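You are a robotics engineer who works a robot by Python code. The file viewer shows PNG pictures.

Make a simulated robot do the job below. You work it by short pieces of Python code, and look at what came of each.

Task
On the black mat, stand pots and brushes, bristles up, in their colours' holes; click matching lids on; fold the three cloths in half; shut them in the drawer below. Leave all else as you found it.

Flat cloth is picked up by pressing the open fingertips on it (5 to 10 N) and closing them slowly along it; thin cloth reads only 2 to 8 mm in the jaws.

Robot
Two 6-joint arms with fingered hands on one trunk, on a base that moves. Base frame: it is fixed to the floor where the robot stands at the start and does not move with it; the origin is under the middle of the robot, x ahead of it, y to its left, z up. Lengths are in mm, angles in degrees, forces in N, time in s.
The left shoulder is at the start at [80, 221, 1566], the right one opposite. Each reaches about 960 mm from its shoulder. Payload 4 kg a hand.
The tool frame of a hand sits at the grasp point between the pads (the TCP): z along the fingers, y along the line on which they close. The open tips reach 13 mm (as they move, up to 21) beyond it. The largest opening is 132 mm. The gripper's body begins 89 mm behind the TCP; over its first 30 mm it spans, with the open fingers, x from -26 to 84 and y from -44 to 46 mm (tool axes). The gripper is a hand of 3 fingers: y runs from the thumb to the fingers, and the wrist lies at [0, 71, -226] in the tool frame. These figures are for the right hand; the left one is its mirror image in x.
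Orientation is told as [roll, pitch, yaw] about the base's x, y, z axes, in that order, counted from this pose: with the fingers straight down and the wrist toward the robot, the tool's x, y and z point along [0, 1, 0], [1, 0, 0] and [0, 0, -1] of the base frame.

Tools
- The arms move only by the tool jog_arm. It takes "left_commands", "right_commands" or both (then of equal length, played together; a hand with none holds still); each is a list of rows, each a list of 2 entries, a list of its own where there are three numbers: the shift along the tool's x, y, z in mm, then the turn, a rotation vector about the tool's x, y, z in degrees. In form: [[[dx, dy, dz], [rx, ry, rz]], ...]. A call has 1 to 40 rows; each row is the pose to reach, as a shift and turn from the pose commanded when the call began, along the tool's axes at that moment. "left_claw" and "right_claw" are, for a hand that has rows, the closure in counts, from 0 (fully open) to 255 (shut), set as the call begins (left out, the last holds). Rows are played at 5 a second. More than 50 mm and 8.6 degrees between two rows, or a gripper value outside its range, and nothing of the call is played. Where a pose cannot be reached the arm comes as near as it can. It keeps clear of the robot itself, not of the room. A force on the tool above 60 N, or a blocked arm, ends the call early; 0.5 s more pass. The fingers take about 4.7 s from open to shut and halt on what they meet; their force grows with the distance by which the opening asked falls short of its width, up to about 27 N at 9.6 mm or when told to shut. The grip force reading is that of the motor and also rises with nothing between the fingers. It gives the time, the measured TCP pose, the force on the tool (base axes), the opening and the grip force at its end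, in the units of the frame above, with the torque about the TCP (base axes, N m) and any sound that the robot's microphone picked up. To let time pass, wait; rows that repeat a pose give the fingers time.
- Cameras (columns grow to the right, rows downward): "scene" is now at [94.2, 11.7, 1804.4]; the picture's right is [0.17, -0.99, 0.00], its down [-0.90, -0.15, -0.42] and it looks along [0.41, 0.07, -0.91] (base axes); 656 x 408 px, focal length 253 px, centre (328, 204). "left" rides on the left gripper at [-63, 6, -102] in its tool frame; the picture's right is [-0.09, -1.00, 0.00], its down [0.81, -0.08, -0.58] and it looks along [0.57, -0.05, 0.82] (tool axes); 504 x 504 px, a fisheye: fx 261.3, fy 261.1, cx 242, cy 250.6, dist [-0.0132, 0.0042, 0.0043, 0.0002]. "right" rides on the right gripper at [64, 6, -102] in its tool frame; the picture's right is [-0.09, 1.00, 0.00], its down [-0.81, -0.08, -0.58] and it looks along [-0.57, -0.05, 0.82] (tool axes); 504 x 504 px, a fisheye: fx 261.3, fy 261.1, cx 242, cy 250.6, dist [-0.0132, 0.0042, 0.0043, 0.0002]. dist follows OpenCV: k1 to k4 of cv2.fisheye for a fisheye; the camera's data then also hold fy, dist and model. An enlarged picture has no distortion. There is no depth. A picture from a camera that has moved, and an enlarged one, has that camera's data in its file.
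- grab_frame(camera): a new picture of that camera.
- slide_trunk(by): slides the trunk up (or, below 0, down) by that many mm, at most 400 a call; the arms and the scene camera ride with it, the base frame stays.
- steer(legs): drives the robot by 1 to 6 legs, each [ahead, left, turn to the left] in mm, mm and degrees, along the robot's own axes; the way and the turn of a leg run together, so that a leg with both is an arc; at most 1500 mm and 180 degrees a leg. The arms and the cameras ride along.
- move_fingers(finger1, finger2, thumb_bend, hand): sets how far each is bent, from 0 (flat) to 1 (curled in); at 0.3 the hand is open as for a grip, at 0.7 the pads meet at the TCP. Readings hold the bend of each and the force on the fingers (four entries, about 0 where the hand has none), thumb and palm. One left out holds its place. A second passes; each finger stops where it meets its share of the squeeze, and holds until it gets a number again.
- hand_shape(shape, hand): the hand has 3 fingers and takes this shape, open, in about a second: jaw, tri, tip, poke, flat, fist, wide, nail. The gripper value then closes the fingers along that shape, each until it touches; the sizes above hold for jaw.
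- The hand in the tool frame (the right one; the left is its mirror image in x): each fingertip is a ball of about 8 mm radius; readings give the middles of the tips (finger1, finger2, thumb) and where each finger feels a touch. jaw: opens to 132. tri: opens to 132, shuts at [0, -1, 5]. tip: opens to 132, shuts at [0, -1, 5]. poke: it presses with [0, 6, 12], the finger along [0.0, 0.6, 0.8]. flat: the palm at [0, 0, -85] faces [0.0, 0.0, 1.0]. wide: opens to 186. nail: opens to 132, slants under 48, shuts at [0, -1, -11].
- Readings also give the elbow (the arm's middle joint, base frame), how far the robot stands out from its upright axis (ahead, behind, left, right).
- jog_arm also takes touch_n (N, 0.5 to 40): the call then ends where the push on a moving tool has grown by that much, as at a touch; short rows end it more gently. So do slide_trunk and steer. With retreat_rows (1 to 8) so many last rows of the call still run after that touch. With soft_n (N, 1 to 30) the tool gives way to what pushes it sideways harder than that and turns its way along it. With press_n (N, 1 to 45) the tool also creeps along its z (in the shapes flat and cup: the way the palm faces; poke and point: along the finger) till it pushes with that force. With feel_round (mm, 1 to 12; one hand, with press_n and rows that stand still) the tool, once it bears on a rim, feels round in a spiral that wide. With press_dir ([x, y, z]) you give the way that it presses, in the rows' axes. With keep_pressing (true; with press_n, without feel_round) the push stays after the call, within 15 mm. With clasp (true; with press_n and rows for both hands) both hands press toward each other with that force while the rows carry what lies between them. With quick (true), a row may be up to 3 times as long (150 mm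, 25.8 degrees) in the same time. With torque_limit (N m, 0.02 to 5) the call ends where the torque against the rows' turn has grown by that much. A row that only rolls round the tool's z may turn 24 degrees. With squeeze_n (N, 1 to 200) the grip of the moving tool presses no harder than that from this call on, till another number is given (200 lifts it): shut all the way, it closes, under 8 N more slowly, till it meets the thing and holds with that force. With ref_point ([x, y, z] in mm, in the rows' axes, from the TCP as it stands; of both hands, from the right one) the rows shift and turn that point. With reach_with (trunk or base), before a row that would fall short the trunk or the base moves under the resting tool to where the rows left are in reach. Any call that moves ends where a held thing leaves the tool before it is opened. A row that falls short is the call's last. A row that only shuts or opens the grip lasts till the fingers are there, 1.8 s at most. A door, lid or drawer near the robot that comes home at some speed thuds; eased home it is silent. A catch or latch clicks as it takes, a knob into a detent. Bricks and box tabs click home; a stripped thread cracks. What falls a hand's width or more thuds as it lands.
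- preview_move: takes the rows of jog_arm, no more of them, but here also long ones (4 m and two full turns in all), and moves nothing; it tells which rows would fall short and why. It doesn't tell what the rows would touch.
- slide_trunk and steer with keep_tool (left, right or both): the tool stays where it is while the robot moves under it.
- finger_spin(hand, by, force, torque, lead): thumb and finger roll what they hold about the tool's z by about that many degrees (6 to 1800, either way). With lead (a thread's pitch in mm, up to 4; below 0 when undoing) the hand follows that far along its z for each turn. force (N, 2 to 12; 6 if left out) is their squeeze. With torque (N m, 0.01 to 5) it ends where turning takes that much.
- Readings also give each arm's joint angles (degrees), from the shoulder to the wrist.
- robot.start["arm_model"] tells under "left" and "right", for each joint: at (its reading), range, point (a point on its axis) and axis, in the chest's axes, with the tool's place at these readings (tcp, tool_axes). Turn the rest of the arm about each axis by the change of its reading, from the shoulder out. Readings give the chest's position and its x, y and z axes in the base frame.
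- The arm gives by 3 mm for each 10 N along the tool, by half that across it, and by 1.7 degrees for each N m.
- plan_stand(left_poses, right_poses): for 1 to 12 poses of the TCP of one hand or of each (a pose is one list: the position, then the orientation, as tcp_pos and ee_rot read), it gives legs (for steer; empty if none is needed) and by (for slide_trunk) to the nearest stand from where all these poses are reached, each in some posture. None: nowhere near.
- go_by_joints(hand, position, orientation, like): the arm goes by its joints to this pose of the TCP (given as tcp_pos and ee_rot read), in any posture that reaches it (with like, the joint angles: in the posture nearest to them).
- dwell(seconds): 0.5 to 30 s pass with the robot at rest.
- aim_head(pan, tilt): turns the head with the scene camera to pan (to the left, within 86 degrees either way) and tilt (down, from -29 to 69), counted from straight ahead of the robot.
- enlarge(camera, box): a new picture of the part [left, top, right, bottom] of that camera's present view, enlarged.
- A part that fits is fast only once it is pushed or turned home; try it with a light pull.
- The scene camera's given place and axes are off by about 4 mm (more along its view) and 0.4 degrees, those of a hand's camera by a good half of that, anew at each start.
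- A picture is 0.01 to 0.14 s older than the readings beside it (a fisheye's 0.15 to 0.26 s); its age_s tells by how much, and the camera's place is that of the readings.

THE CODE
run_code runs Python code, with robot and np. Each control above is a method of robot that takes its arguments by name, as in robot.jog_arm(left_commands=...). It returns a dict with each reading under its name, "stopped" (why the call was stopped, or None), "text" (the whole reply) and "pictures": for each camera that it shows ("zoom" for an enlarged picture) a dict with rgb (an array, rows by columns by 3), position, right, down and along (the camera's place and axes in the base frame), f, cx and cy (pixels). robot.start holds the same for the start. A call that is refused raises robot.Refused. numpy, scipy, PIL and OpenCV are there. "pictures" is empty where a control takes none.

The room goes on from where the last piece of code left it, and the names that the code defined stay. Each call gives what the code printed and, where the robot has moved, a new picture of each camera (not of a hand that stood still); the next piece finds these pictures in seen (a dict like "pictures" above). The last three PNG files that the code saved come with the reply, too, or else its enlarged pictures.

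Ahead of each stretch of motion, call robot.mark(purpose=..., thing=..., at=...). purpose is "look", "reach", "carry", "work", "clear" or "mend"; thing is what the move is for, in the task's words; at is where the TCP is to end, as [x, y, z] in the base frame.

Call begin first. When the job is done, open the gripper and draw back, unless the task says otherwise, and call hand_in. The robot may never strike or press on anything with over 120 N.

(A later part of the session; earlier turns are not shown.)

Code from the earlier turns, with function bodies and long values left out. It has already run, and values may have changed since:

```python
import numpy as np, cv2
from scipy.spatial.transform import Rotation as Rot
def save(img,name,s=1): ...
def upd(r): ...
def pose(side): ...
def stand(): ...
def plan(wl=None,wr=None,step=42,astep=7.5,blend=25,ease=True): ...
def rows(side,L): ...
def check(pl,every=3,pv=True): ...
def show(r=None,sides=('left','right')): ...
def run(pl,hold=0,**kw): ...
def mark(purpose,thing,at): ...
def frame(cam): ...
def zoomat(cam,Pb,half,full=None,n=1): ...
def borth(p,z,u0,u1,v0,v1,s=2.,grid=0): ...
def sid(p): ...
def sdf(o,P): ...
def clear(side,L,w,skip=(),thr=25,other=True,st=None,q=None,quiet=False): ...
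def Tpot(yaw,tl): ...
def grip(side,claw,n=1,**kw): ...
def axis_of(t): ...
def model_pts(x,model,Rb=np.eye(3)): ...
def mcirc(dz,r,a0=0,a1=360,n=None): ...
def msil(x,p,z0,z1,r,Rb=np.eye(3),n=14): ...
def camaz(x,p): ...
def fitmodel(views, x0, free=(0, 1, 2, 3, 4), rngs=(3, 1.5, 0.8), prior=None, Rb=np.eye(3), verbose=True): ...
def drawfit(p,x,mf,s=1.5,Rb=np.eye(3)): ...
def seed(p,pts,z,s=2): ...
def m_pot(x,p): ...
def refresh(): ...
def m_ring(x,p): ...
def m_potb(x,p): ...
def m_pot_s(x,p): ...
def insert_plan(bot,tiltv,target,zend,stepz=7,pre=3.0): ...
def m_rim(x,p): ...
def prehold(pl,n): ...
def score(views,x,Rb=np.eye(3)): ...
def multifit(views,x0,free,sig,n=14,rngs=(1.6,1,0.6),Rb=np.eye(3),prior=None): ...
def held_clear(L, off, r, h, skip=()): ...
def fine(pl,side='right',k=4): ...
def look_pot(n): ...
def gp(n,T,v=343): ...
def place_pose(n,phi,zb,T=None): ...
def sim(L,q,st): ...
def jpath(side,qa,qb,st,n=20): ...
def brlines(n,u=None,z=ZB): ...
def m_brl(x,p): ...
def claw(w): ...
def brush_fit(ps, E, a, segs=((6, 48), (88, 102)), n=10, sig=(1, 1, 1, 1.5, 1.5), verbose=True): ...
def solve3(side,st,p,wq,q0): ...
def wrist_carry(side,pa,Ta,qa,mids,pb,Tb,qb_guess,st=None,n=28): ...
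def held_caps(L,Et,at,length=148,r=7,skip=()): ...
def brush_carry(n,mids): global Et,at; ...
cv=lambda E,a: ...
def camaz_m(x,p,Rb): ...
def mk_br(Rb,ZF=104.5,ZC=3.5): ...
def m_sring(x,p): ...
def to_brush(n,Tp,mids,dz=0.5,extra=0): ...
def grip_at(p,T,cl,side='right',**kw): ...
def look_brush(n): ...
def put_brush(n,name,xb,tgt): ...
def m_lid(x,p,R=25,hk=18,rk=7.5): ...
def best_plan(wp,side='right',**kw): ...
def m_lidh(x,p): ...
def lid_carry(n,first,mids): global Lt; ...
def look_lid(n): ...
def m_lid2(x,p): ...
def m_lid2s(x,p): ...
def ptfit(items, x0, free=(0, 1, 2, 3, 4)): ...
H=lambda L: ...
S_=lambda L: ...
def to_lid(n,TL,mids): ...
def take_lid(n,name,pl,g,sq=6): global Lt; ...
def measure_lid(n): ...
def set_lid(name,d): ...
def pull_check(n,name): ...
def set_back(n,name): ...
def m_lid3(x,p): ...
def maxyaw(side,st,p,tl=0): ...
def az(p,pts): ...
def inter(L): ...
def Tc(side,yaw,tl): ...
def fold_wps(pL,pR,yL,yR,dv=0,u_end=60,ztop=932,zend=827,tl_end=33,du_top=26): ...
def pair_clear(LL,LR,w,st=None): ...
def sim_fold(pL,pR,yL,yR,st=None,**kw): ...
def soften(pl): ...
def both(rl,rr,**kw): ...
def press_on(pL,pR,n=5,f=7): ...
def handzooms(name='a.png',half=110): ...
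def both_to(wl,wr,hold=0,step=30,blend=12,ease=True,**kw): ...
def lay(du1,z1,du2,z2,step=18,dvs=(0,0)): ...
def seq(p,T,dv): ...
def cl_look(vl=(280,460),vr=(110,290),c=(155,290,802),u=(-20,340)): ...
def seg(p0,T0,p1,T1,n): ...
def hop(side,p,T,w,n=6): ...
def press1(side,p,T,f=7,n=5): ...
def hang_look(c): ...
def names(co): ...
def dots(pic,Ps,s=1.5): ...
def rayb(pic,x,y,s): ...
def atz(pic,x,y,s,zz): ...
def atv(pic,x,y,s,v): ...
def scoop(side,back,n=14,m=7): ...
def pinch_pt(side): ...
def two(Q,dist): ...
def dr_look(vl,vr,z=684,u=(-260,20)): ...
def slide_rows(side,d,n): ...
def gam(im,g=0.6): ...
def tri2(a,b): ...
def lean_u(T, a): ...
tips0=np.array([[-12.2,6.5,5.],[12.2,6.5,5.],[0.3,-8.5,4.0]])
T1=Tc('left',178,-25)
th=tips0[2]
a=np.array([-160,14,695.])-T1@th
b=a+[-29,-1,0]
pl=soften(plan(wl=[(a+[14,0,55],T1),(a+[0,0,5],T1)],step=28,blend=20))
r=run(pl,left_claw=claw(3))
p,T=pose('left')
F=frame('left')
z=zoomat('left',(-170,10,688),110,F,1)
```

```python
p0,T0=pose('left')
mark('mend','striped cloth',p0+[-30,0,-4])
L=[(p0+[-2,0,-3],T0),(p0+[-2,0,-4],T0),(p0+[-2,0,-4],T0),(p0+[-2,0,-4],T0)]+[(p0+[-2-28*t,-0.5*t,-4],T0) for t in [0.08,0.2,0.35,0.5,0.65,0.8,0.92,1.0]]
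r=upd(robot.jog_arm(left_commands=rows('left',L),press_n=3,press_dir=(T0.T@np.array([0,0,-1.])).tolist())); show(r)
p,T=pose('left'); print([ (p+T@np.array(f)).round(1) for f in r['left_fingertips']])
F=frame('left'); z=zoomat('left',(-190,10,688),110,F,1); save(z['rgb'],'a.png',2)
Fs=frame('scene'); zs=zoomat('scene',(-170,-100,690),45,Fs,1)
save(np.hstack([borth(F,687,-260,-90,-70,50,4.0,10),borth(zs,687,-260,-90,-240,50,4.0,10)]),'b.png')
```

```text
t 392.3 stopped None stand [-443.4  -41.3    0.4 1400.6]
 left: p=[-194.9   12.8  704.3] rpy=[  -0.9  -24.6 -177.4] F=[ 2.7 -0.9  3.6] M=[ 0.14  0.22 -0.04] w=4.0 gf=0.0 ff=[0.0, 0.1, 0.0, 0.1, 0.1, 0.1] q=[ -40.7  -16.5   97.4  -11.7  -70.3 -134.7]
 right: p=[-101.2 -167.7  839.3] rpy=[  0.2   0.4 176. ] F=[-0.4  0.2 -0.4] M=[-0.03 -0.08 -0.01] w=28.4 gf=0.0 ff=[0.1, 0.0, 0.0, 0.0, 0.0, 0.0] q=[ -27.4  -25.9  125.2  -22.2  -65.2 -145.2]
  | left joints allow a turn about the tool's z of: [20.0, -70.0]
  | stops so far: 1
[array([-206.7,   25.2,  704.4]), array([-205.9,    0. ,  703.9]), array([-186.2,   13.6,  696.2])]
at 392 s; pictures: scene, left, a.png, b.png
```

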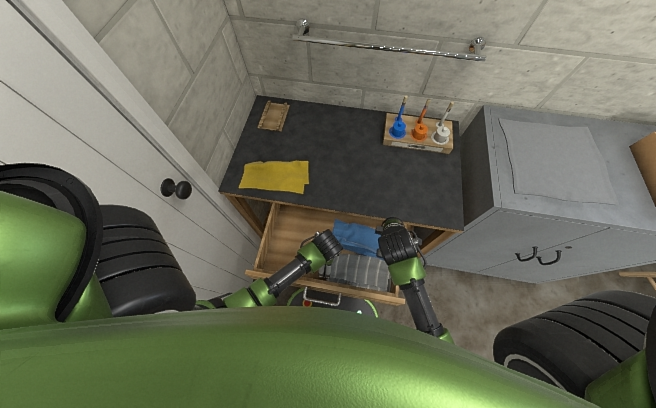

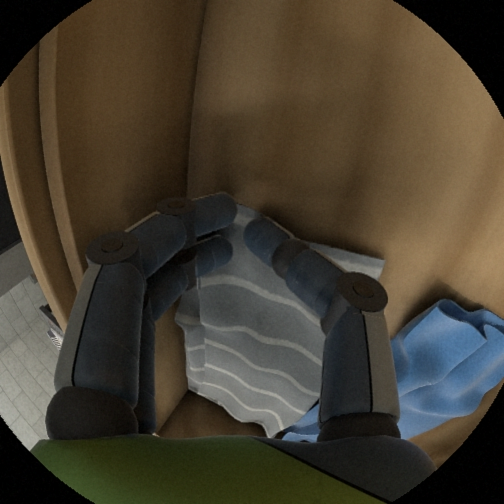

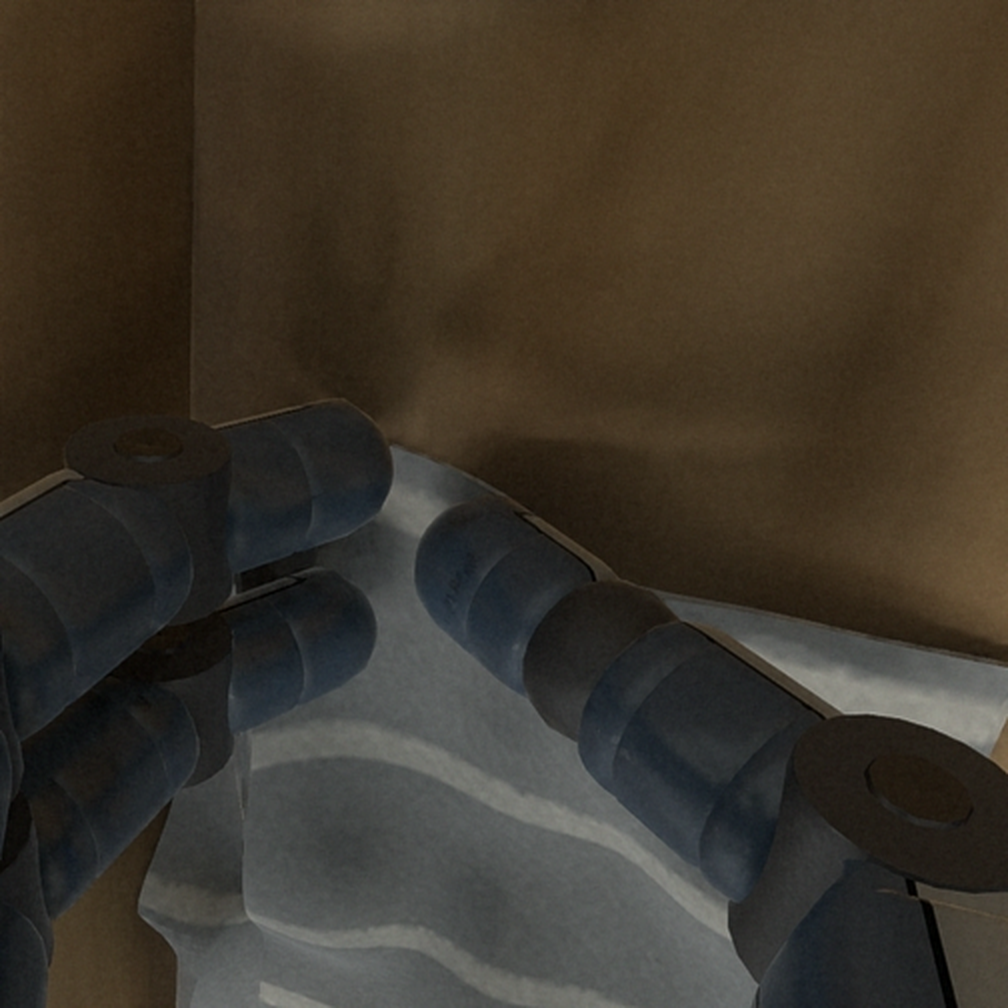

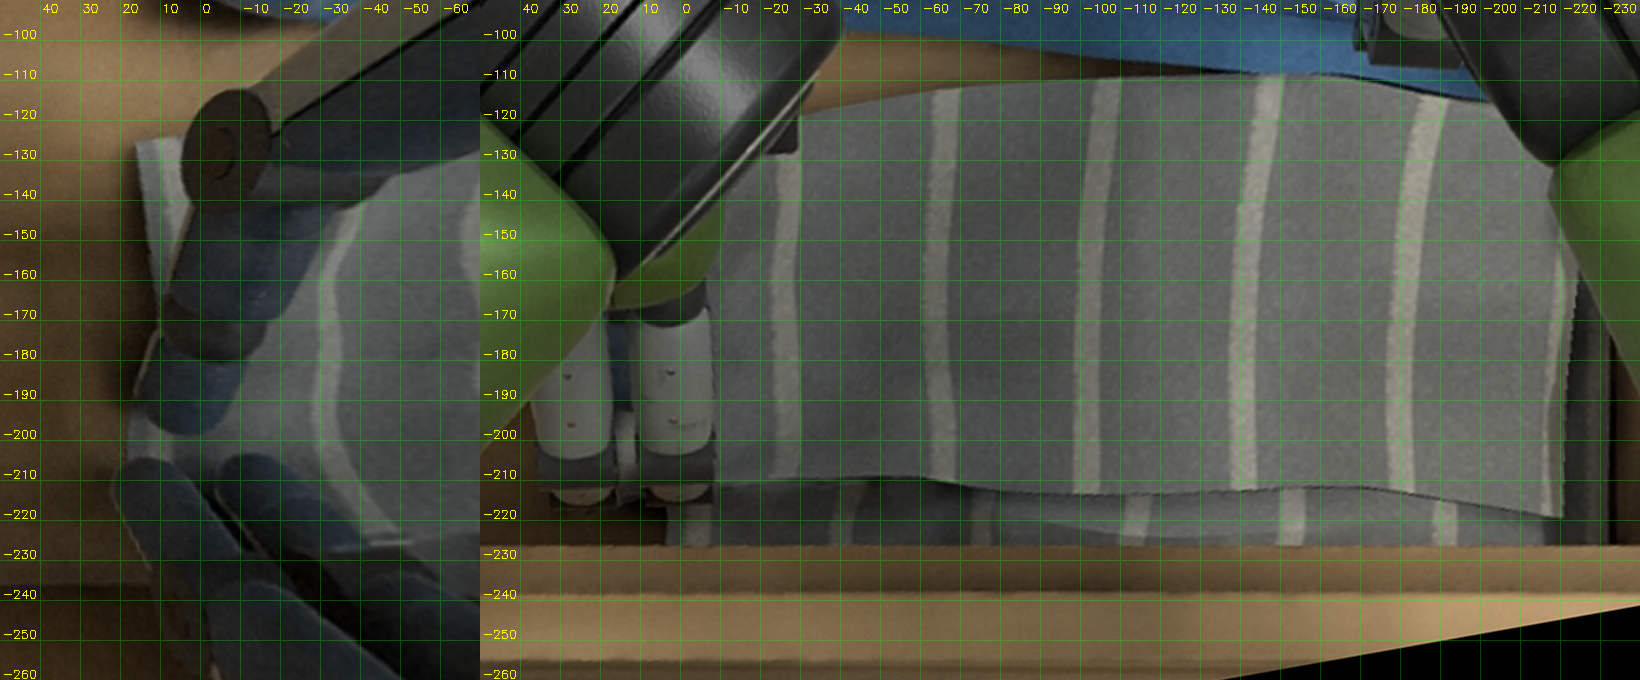

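```python
p0,T0=pose('left'); T1=Tc('left',176,-8)
pl=soften(plan(wl=[(p0+[3,0,16],T0),(p0+[25,10,70],T0),(np.array([-130,45,835.]),T1)],step=30,blend=15))
clear('left',pl['left'],4,thr=30)
mark('clear','striped cloth',[-130,45,835])
r=run(pl)
F=frame('left'); z=zoomat('left',(-180,-30,688),70,F,1); save(z['rgb'],'a.png',2)
F2=frame('right'); z2=zoomat('right',(-190,-130,688),100,F2,1); save(z2['rgb'],'c.png',2)
Fs=frame('scene'); zs=zoomat('scene',(-170,-100,690),45,Fs,1)
save(np.hstack([borth(z,687,-260,-90,-70,50,4.0,10),borth(zs,687,-260,-90,-240,50,4.0,10)]),'b.png')
```

```text
left n=8 ikerr=0.0 qmin=[ -40.  -21.  100.  -21.  -80. -142.] qmax=[ -35.  -16.  123.  -10.  -72. -136.] dq=5 {'dwF': (13.8, 'fing', 0), 'dfloor': (16.5, 'tip', 0), 'dfront': (22.6, 'fing', 0)}
t 394.3 stopped None stand [-443.5  -41.1    0.4 1400.6]
 left: p=[-130.6   44.9  834. ] rpy=[  -0.4   -8.3 -176.1] F=[ 0.6 -0.2 -0.6] M=[0.02 0.09 0.  ] w=2.3 gf=0.1 ff=[0.0, 0.0, 0.0, 0.0, 0.1, 0.0] q=[ -35.6  -21.4  122.7  -20.2  -76.8 -140.6]
  | left joints allow a turn about the tool's z of: [20.0, -60.0]
  | stops so far: 1
at 394 s; pictures: scene, left, a.png, c.png, b.png
```

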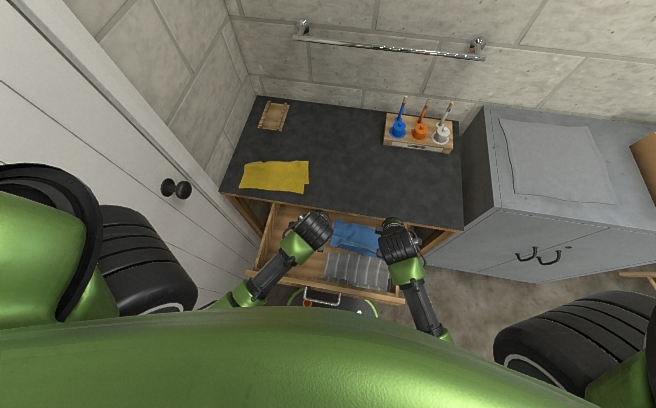

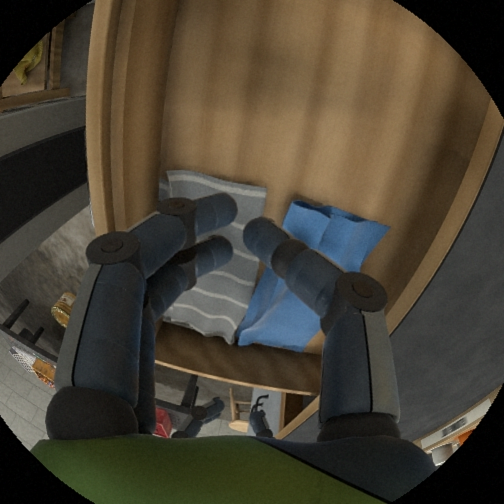

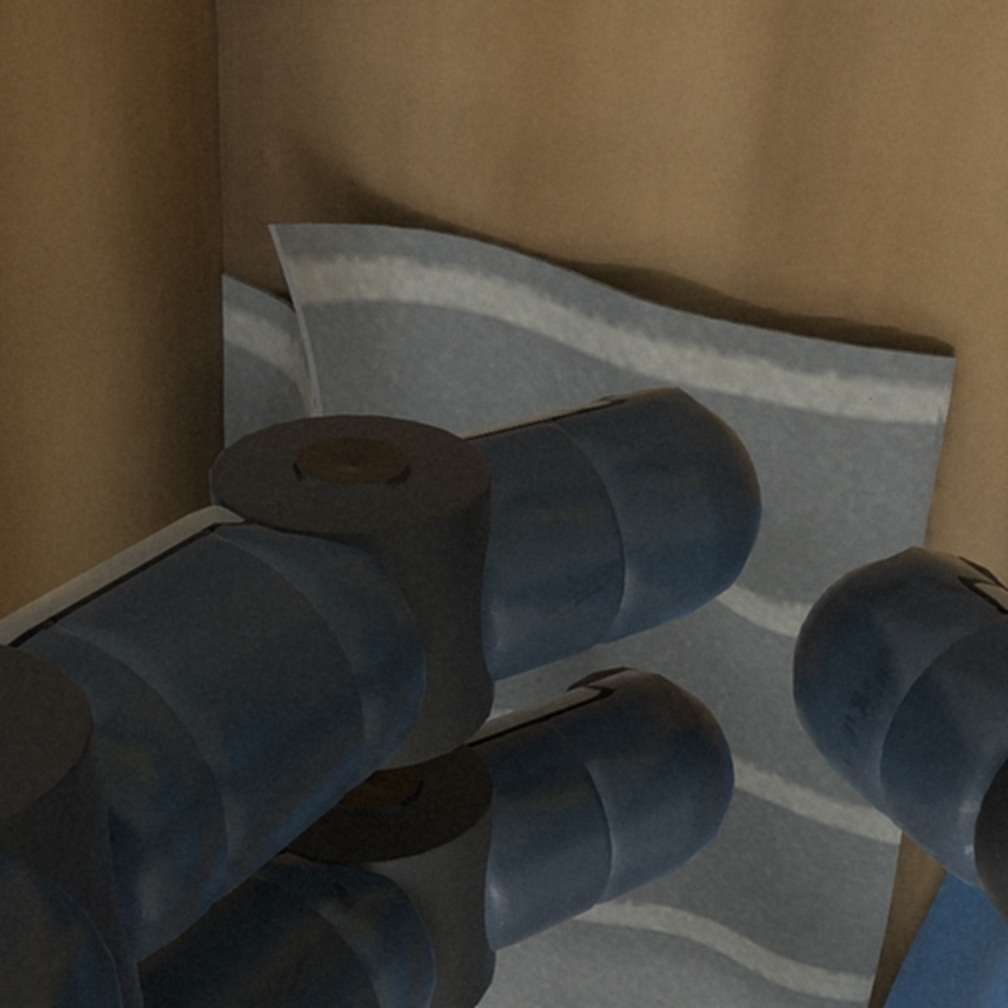

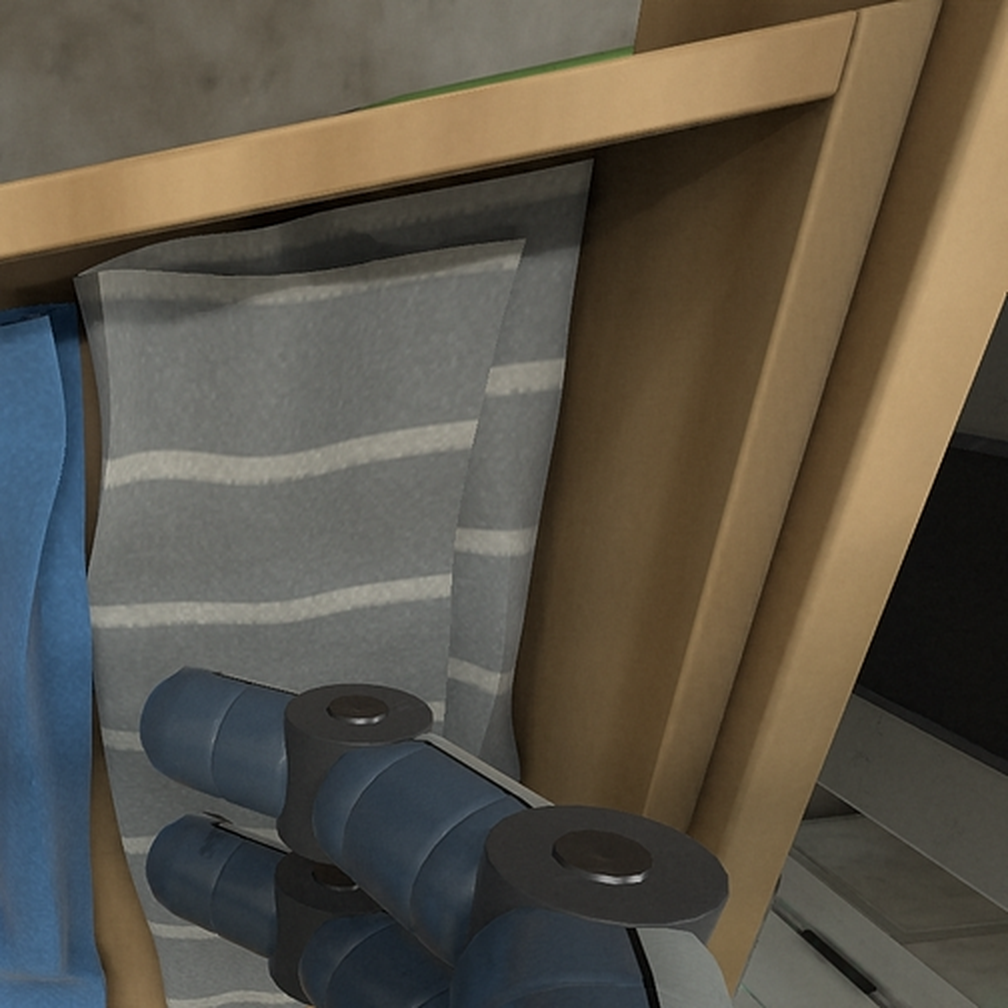

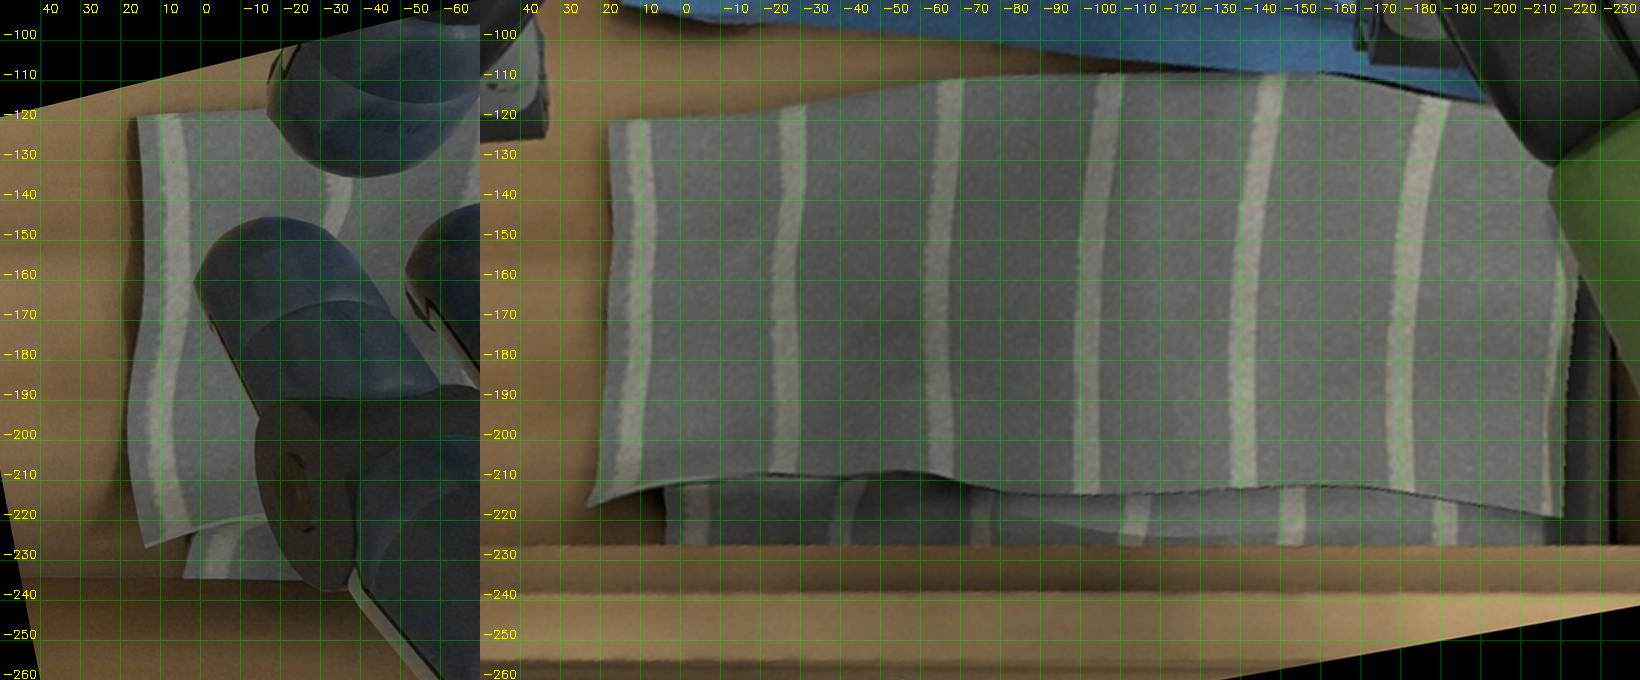

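```python
st=stand(); print(st)
mark('reach','yellow cloth',pose('left')[0]+[0,132,0])
r=upd(robot.steer(legs=[[1,132,0]])); show(r)
Fs=frame('scene'); zs=zoomat('scene',(110,265,803),45,Fs,1); save(zs['rgb'],'a.png',2)
save(borth(zs,803,0,230,100,430,4.0,10),'b.png')
```

```text
(np.float64(-443.4772109956078), np.float64(-41.129227169461444), np.float64(0.40000000000000036), np.float64(1400.6))
t 396.1 stopped None stand [-443.4   97.1    0.2 1400.6]
 left: p=[-130.1  182.7  834.4] rpy=[  -0.4   -8.4 -176. ] F=[ 0.7 -0.2 -0.5] M=[ 0.04  0.12 -0.01] w=2.3 gf=0.0 ff=[0.0, 0.0, 0.0, 0.0, 0.0, 0.0] q=[ -35.5  -21.3  122.7  -20.2  -76.9 -140.8]
 right: p=[-101.   -30.   839.6] rpy=[  0.3   0.4 176.1] F=[ 0.  -0.3  0.4] M=[ 0.05 -0.    0.02] w=28.4 gf=0.1 ff=[0.0, 0.0, 0.1, 0.0, 0.0, 0.0] q=[ -27.5  -25.9  125.2  -22.2  -65.2 -145.1]
  | stops so far: 1
at 396 s; pictures: scene, right, left, a.png, b.png
```

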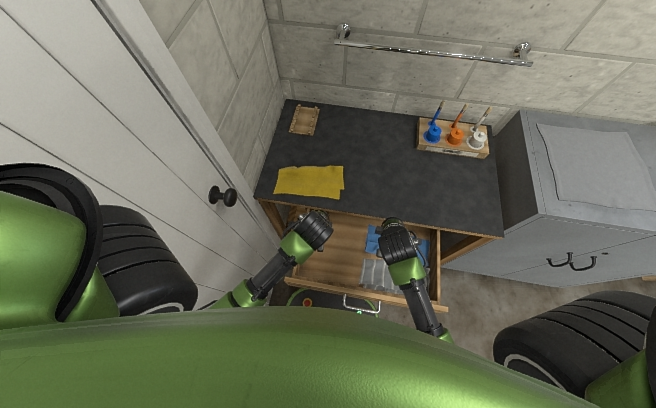

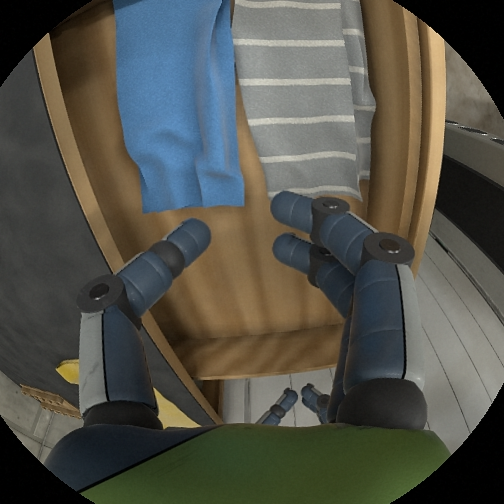

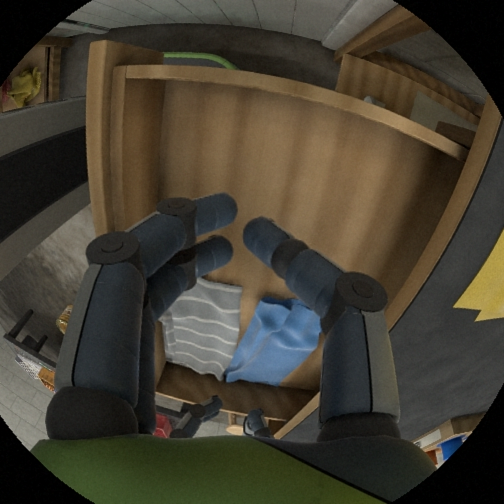

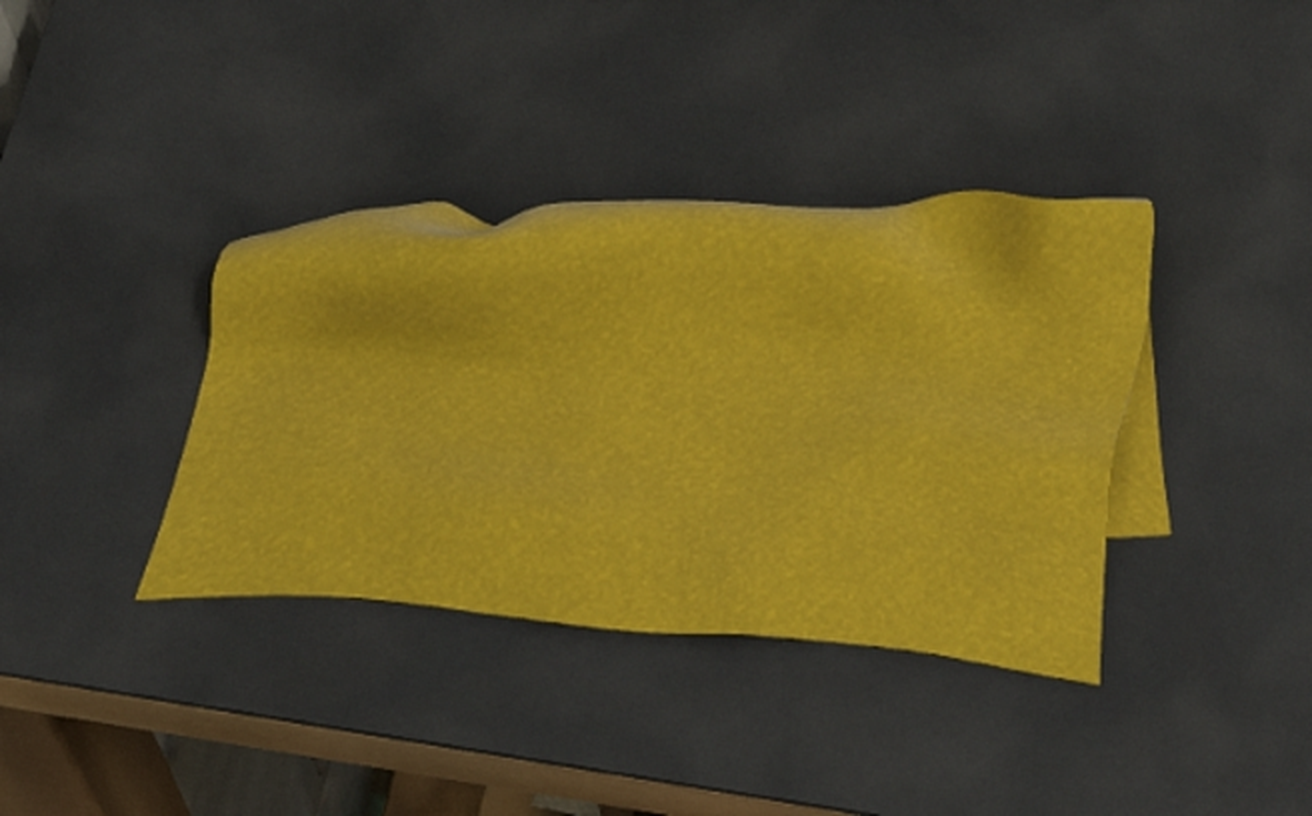

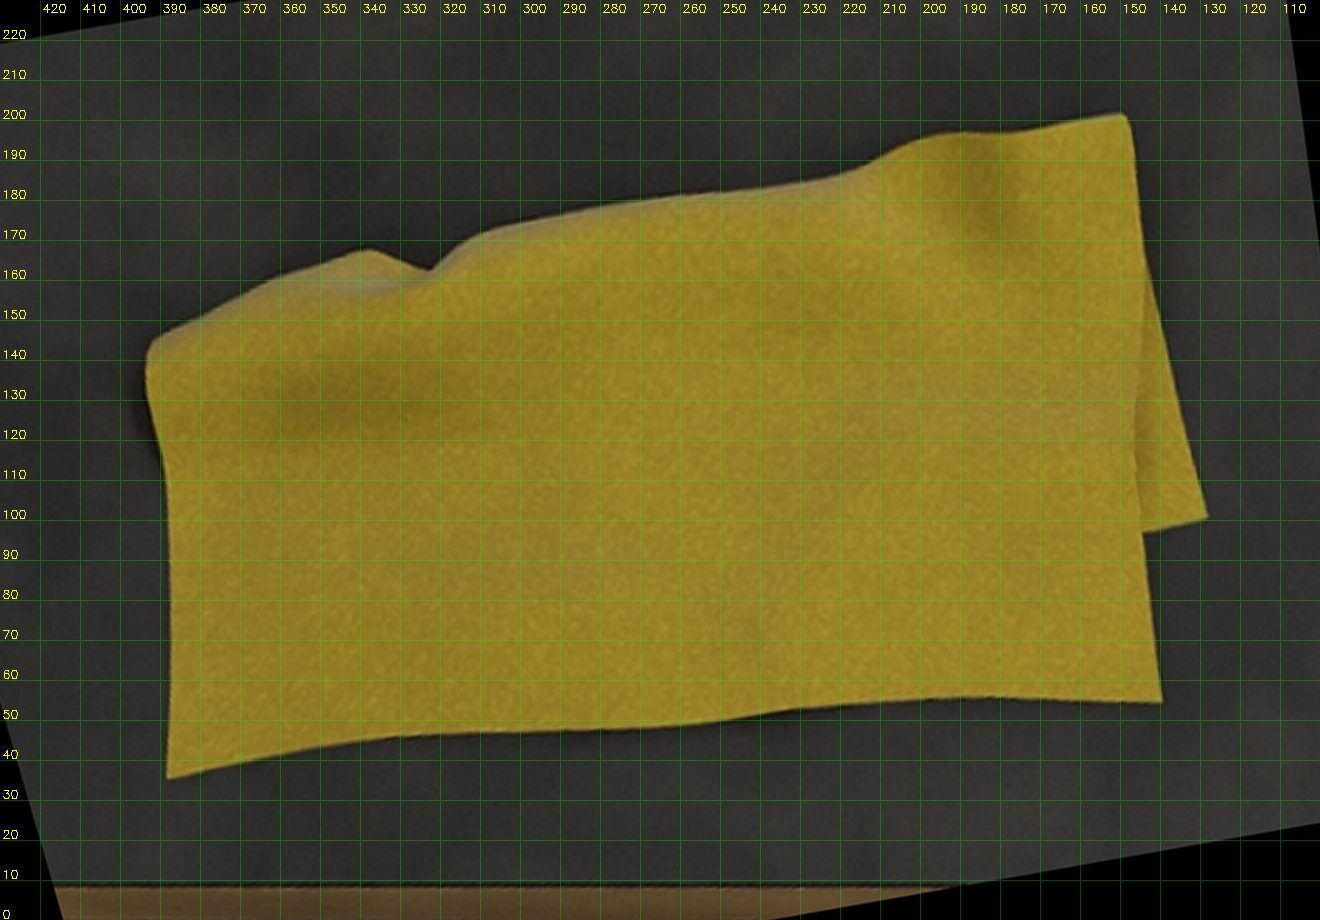

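```python
TLy=Tc('left',160,0); TRy=Tc('right',188,3)
hL=np.array([132,352,858.]); hR=np.array([178,181,846.])
pL,TL0=pose('left'); pR,TR0=pose('right')
wl=[(np.array([20,275,875.]),Tc('left',166,-2)),(hL,TLy)]
wr=[(np.array([40,75,868.]),Tc('right',182,2)),(hR,TRy)]
pl=soften(plan(wl=wl,wr=wr,step=40,blend=40))
check(pl,2); clear('left',pl['left'],48,thr=40); clear('right',pl['right'],48,thr=40); pair_clear(pl['left'],pl['right'],48)
pair_clear([(hL+[0,0,-42],TLy)],[(hR+[30,-5,-30],TRy)],48)
```

```text
left 12 rows
  0 p=[-115.2  191.9  838.4] e= 0.0 dq=   4 q=[ -31.8  -20.1  122.3  -19.3  -76.4 -143.3] el=[-445.9  366.2 1035.7] wr=[-154.5  186.7 1071.5]
  2 p=[-60.9 225.2 853.1] e= 0.0 dq=   5 q=[ -21.7  -15.4  120.8  -17.5  -75.6 -150.2] el=[-425.1  340.4 1029.3] wr=[-109.1  215.7 1084.4]
  4 p=[ -6.7 258.6 867.6] e= 0.0 dq=   4 q=[ -13.7   -9.5  117.8  -16.   -75.  -154.9] el=[-390.5  323.1 1024.9] wr=[ -63.3  244.2 1096.7]
  6 p=[ 47.8 294.1 870.7] e= 0.0 dq=   4 q=[  -7.    -3.   111.5  -14.6  -72.9 -158.1] el=[-348.2  315.2 1024.6] wr=[ -14.4  275.4 1098. ]
  8 p=[101.3 330.9 862.7] e= 0.0 dq=   5 q=[  -1.4    4.   102.1  -13.3  -69.  -159.9] el=[-302.6  316.  1029.8] wr=[  36.3  308.7 1088.9]
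 10 p=[128.4 349.6 858.5] e= 0.0 dq=   1 q=[   0.9    7.7   96.7  -13.1  -66.7 -160. ] el=[-278.5  319.  1034.8] wr=[  62.   325.4 1084.1]
 11 p=[132. 352. 858.] e= 0.0 dq=   1 q=[   1.2    8.3   96.   -12.9  -66.4 -160.3] el=[-275.1  319.6 1035.6] wr=[  65.5  327.9 1083.6]
right 12 rows
  0 p=[-85.2 -18.2 842.8] e= 0.0 dq=   4 q=[ -28.1  -22.4  123.3  -21.9  -66.6 -146.1] el=[-460.  -175.4 1039.3] wr=[-158.   -13.1 1067.7]
  2 p=[-27.5  24.7 854.4] e= 0.0 dq=   5 q=[ -29.7  -11.5  116.6  -21.2  -69.6 -148.3] el=[-397.8 -143.2 1025.6] wr=[-103.1   26.4 1078.5]
  4 p=[ 30.2  67.8 864.6] e= 0.0 dq=   5 q=[ -30.8   -1.   107.7  -20.4  -70.1 -150.1] el=[-338.  -108.1 1025.2] wr=[ -47.8   65.9 1087.8]
  6 p=[ 87.8 111.7 860.4] e= 0.0 dq=   7 q=[ -31.6    9.3   94.6  -20.1  -66.5 -150.6] el=[-281.8  -72.8 1036.9] wr=[   8.1  106.7 1082.9]
  8 p=[145.1 155.7 851.2] e= 0.0 dq=   9 q=[ -32.2   20.1   78.1  -20.2  -60.1 -150.3] el=[-226.4  -36.5 1061.8] wr=[  64.1  147.6 1073.2]
 10 p=[174.2 178.1 846.6] e= 0.0 dq=   3 q=[ -32.4   26.2   67.9  -20.4  -55.7 -149.9] el=[-197.3  -17.  1081.2] wr=[  92.5  168.2 1068.3]
 11 p=[178. 181. 846.] e= 0.0 dq=   2 q=[ -32.4   27.    66.4  -20.6  -55.2 -149.6] el=[-193.2  -14.2 1084.4] wr=[  96.3  171.1 1067.7]
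every row is in reach
left fingertips at the last pose, as now bent (base frame): [[578.0, 577.0, 853.0], [591.0, 557.0, 853.0], [602.0, 578.0, 854.0]]
right fingertips at the last pose, as now bent (base frame): [[658.0, 397.0, 840.0], [650.0, 420.0, 840.0], [697.0, 424.0, 843.0]]
 left n=12 ikerr=0.0 qmin=[ -32.  -20.   96.  -19.  -76. -160.] qmax=[   1.    8.  122.  -13.  -66. -143.] dq=5 {}
 right n=12 ikerr=0.0 qmin=[ -32.  -22.   66.  -22.  -70. -151.] qmax=[ -28.   27.  123.  -20.  -55. -146.] dq=9 {'mat': (30.8, 'tip', 11), 'other': (32.6, 'arm', 11)}
 pair (np.float64(32.4), 'wrist', 'wrist', 11)
 pair (np.float64(44.7), 'wrist', 'wrist', 0)
at 396 s; pictures: scene
```

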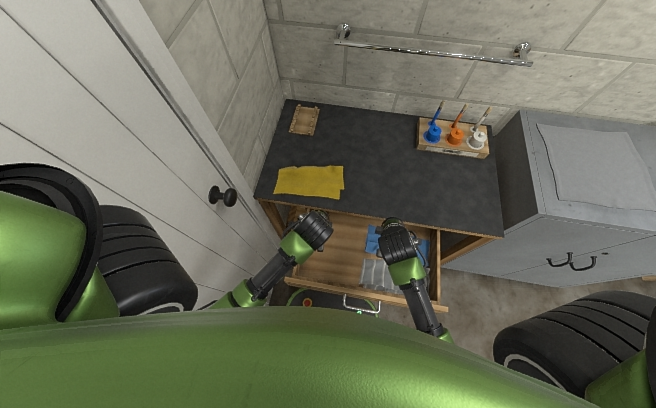

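```python
hL=np.array([128,360,852.])
wl=[(np.array([20,275,875.]),Tc('left',166,-2)),(hL,TLy)]
pl=soften(plan(wl=wl,wr=wr,step=40,blend=40))
clear('left',pl['left'],48,thr=40)
mark('reach','yellow cloth',hL)
r=run(pl,left_claw=claw(48),right_claw=claw(48))
F=frame('left'); z=zoomat('left',(100,385,805),100,F,1); save(z['rgb'],'h.png',2)
F2=frame('right')
save(np.hstack([borth(F,803,0,230,280,430,3.0,10),borth(F2,803,0,230,110,280,3.0,10)]),'b.png')
z2=zoomat('right',(160,160,805),110,F2,1); save(z2['rgb'],'c.png',2)
```

```text
left n=12 ikerr=0.0 qmin=[ -32.  -20.   96.  -19.  -76. -161.] qmax=[   2.    8.  122.  -12.  -65. -143.] dq=5 {'lwall': (34.2, 'cam', 11), 'mat': (38.5, 'tip', 11)}
t 399.7 stopped None stand [-440.5   96.2    0.2 1400.6]
 left: p=[128.5 358.9 852.1] rpy=[   0.     0.2 -160.1] F=[-0.1  0.  -0.5] M=[ 0.02 -0.02  0.  ] w=46.9 gf=0.1 ff=[0.0, 0.0, 0.1, 0.0, 0.1, 0.0] q=[   2.     7.    97.   -12.3  -65.5 -161.2]
 right: p=[178.5 180.  846.7] rpy=[   0.2    2.9 -172.2] F=[-0.1 -0.5  0.4] M=[ 0.07 -0.01  0.02] w=48.2 gf=0.0 ff=[0.1, 0.0, 0.0, 0.1, 0.0, 0.0] q=[ -32.4   26.2   68.3  -20.5  -56.  -149.5]
  | left joints allow a turn about the tool's z of: [0.0, -90.0]
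  | right joints allow a turn about the tool's z of: [90.0, -10.0]
  | stops so far: 1
at 400 s; pictures: scene, right, left, h.png, b.png, c.png
```

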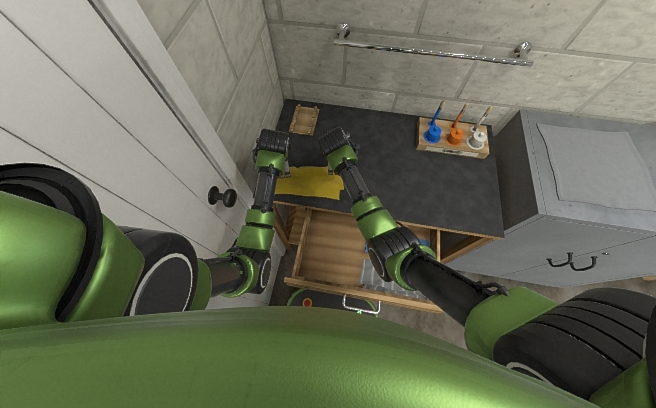

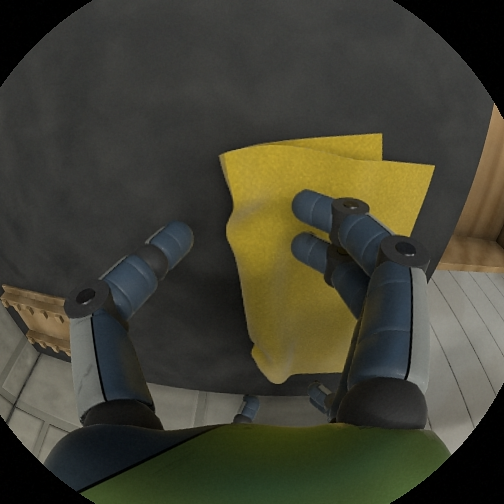

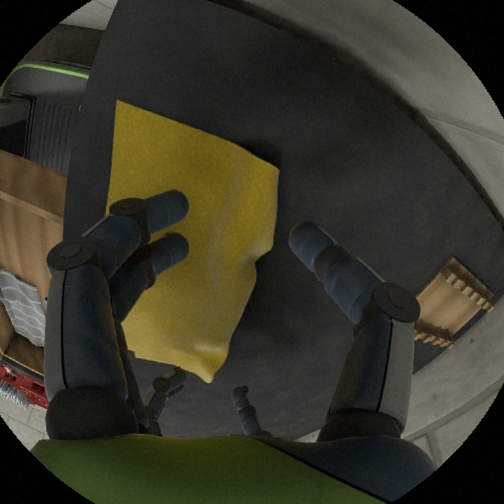

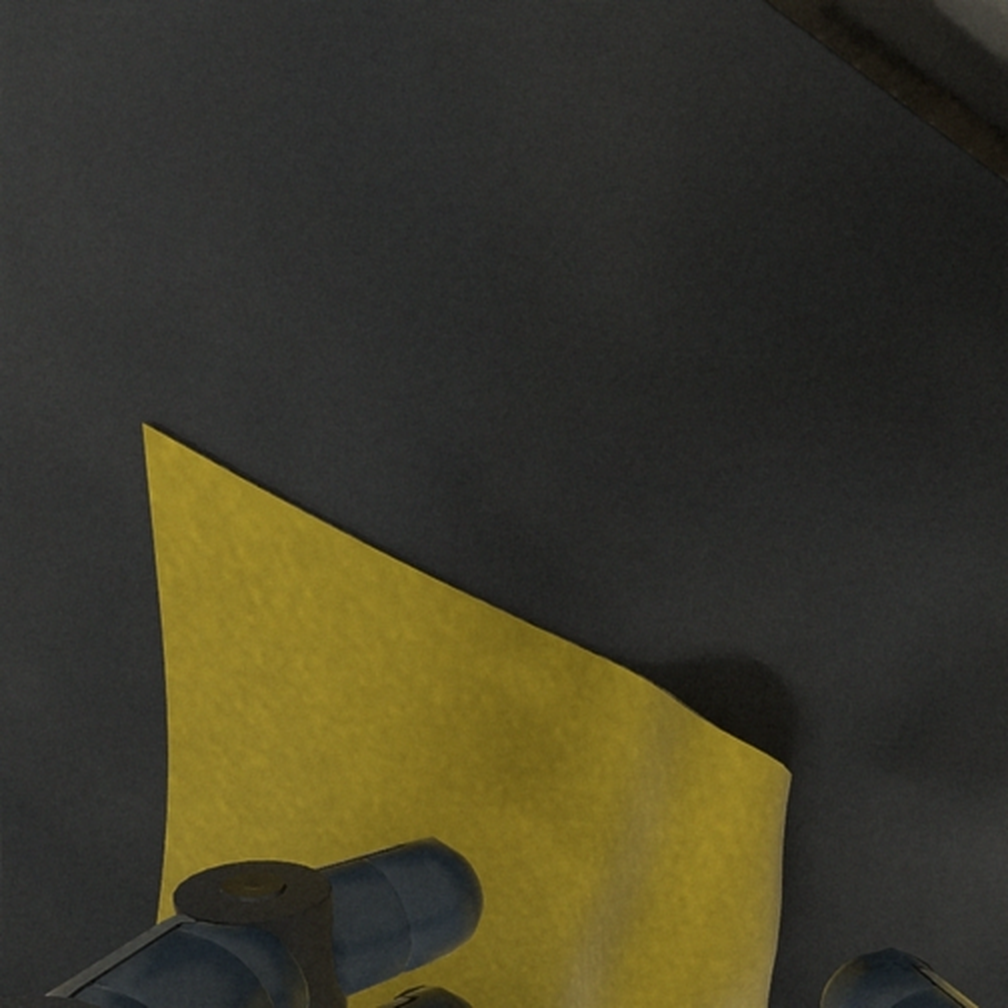

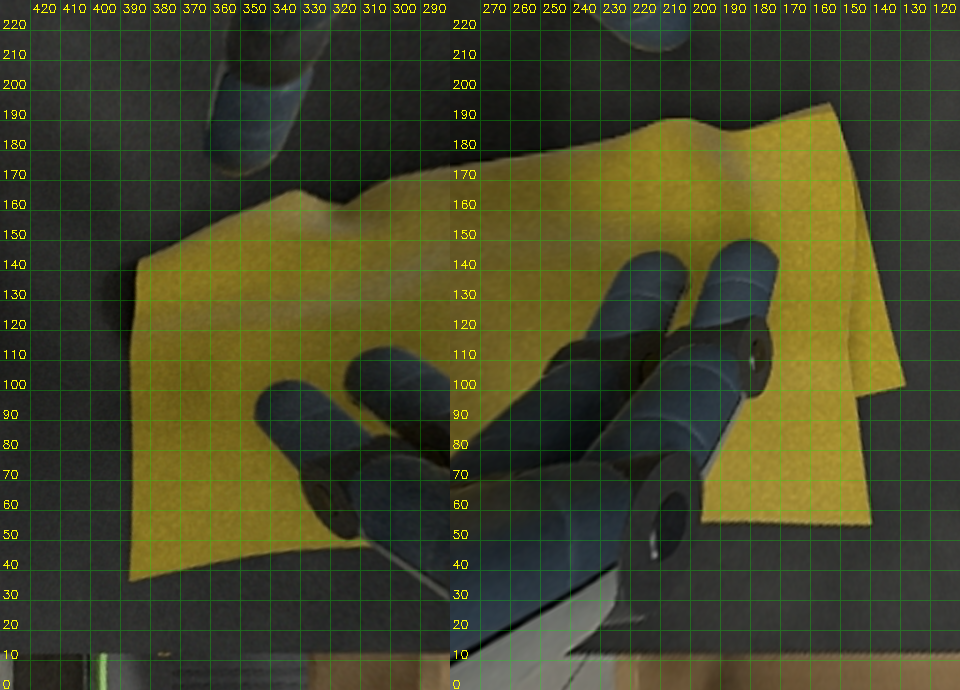

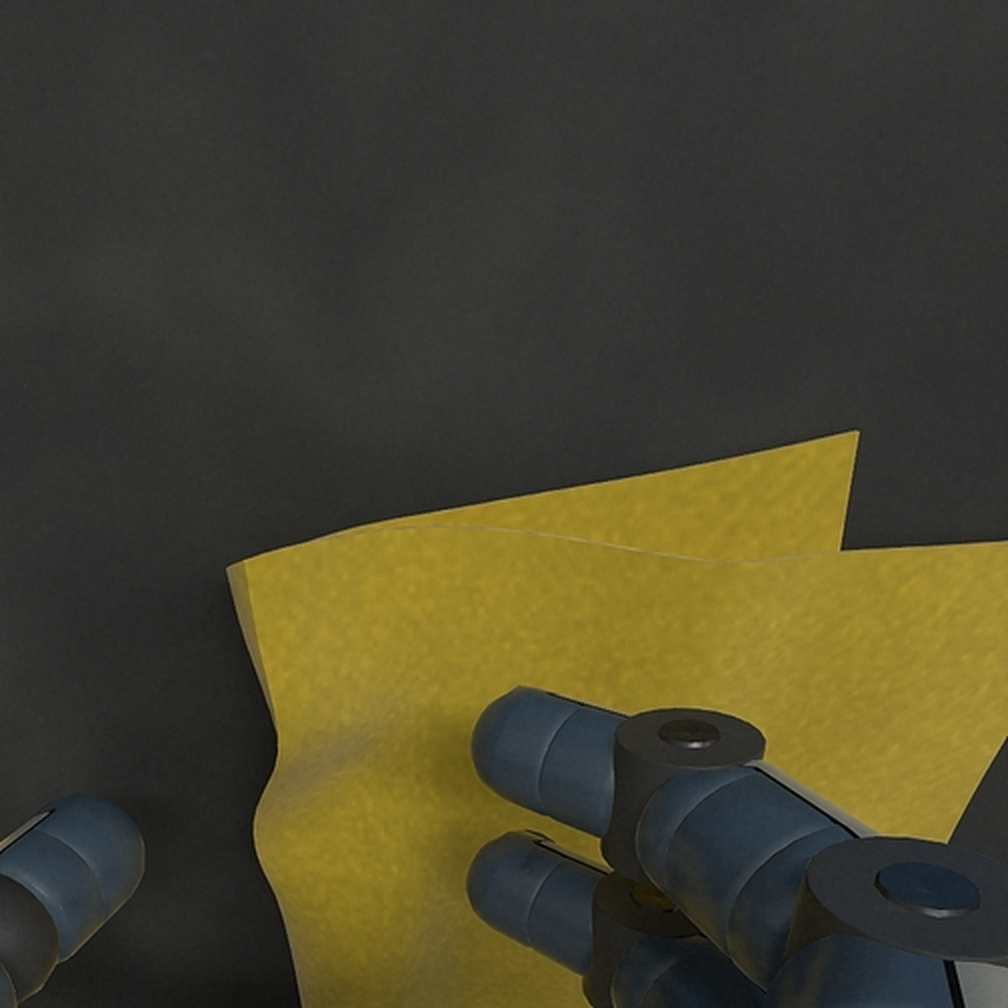

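```python
TLy=Tc('left',160,-2); TRy=Tc('right',188,-2)
gL=np.array([142.8,359.2,818.]); gR=np.array([175.2,178.2,817.5])
pl=soften(plan(wl=[(gL+[-1,0,18],TLy),(gL,TLy)],wr=[(gR+[0,0,16],TRy),(gR,TRy)],step=12,blend=8))
print(len(pl['left'])); clear('left',pl['left'],48,skip=('mat',),thr=40); pair_clear(pl['left'],pl['right'],40)
mark('reach','yellow cloth',gL)
r=run(pl,left_claw=claw(34),right_claw=claw(34))
r=press_on(gL,gR,n=4,f=4)
for s in ('left','right'):
    p,T=pose(s); print([ (p+T@np.array(f)).round(1) for f in r[s+'_fingertips']])
cl_look(vl=(280,440),vr=(110,270),c=(130,265,802),u=(0,260))
```

```text
6
 left n=6 ikerr=0.0 qmin=[   2.    8.   87.  -13.  -65. -161.] qmax=[   2.   10.   95.  -12.  -61. -160.] dq=3 {'knob': (34.9, 'arm', 5), 'lwall': (35.0, 'cam', 5), 'other': (38.2, 'wrist', 2)}
 pair (np.float64(41.1), 'wrist', 'wrist', 5)
t 401.3 stopped None stand [-440.4   96.2    0.2 1400.6]
 left: p=[142.4 358.8 818. ] rpy=[  -0.7   -1.9 -160.1] F=[ 0.4 -0.1  0.2] M=[-0.    0.07  0.03] w=33.3 gf=0.1 ff=[0.1, 0.1, 0.1, 0.1, 0.1, 0.0] q=[   1.9   10.1   87.8  -12.8  -61.7 -160.2]
 right: p=[175.1 177.6 817.2] rpy=[   0.1   -1.9 -171.8] F=[-0.2 -0.4  0.7] M=[ 0.06 -0.02  0.02] w=33.0 gf=0.0 ff=[0.0, 0.0, 0.1, 0.0, 0.0, 0.0] q=[ -31.5   29.1   59.8  -17.9  -54.4 -150.4]
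  | left joints allow a turn about the tool's z of: [10.0, -110.0]
  | right joints allow a turn about the tool's z of: [70.0, -10.0]
  | stops so far: 1
t 402.3 stopped None stand [-441.4   95.8    0.2 1400.8]
 left: p=[142.1 359.  815. ] rpy=[  -0.7   -1.9 -160.1] F=[0.1 1.1 4.4] M=[-0.01  0.15  0.  ] w=33.3 gf=0.0 ff=[0.0, 0.0, 0.0, 0.0, 1.8, 0.0] q=[   2.    10.1   87.2  -12.9  -61.1 -160.1]
 right: p=[175.3 178.3 816. ] rpy=[   0.1   -1.8 -171.8] F=[ 0.1 -1.4  3.5] M=[-0.05 -0.01  0.01] w=33.3 gf=0.0 ff=[0.0, 0.0, 0.0, 0.0, 1.2, 0.1] q=[ -31.6   29.3   59.2  -18.1  -54.  -150.2]
  | left_touch: [-, -, [5.6, -28.3, 13.7]]
  | right_touch: [-, -, [-1.3, -27.8, 14.5]]
  | left joints allow a turn about the tool's z of: [10.0, -110.0]
  | right joints allow a turn about the tool's z of: [60.0, -10.0]
  | stops so far: 1
[array([114.8, 361.3, 810.7]), array([122.3, 339.5, 810.5]), array([166.7, 368.1, 810.2])]
[array([152.2, 162.2, 810.8]), array([148.8, 185.9, 810.8]), array([200.4, 181.9, 811.2])]
at 402 s; pictures: scene, right, left, a.png, h.png
```

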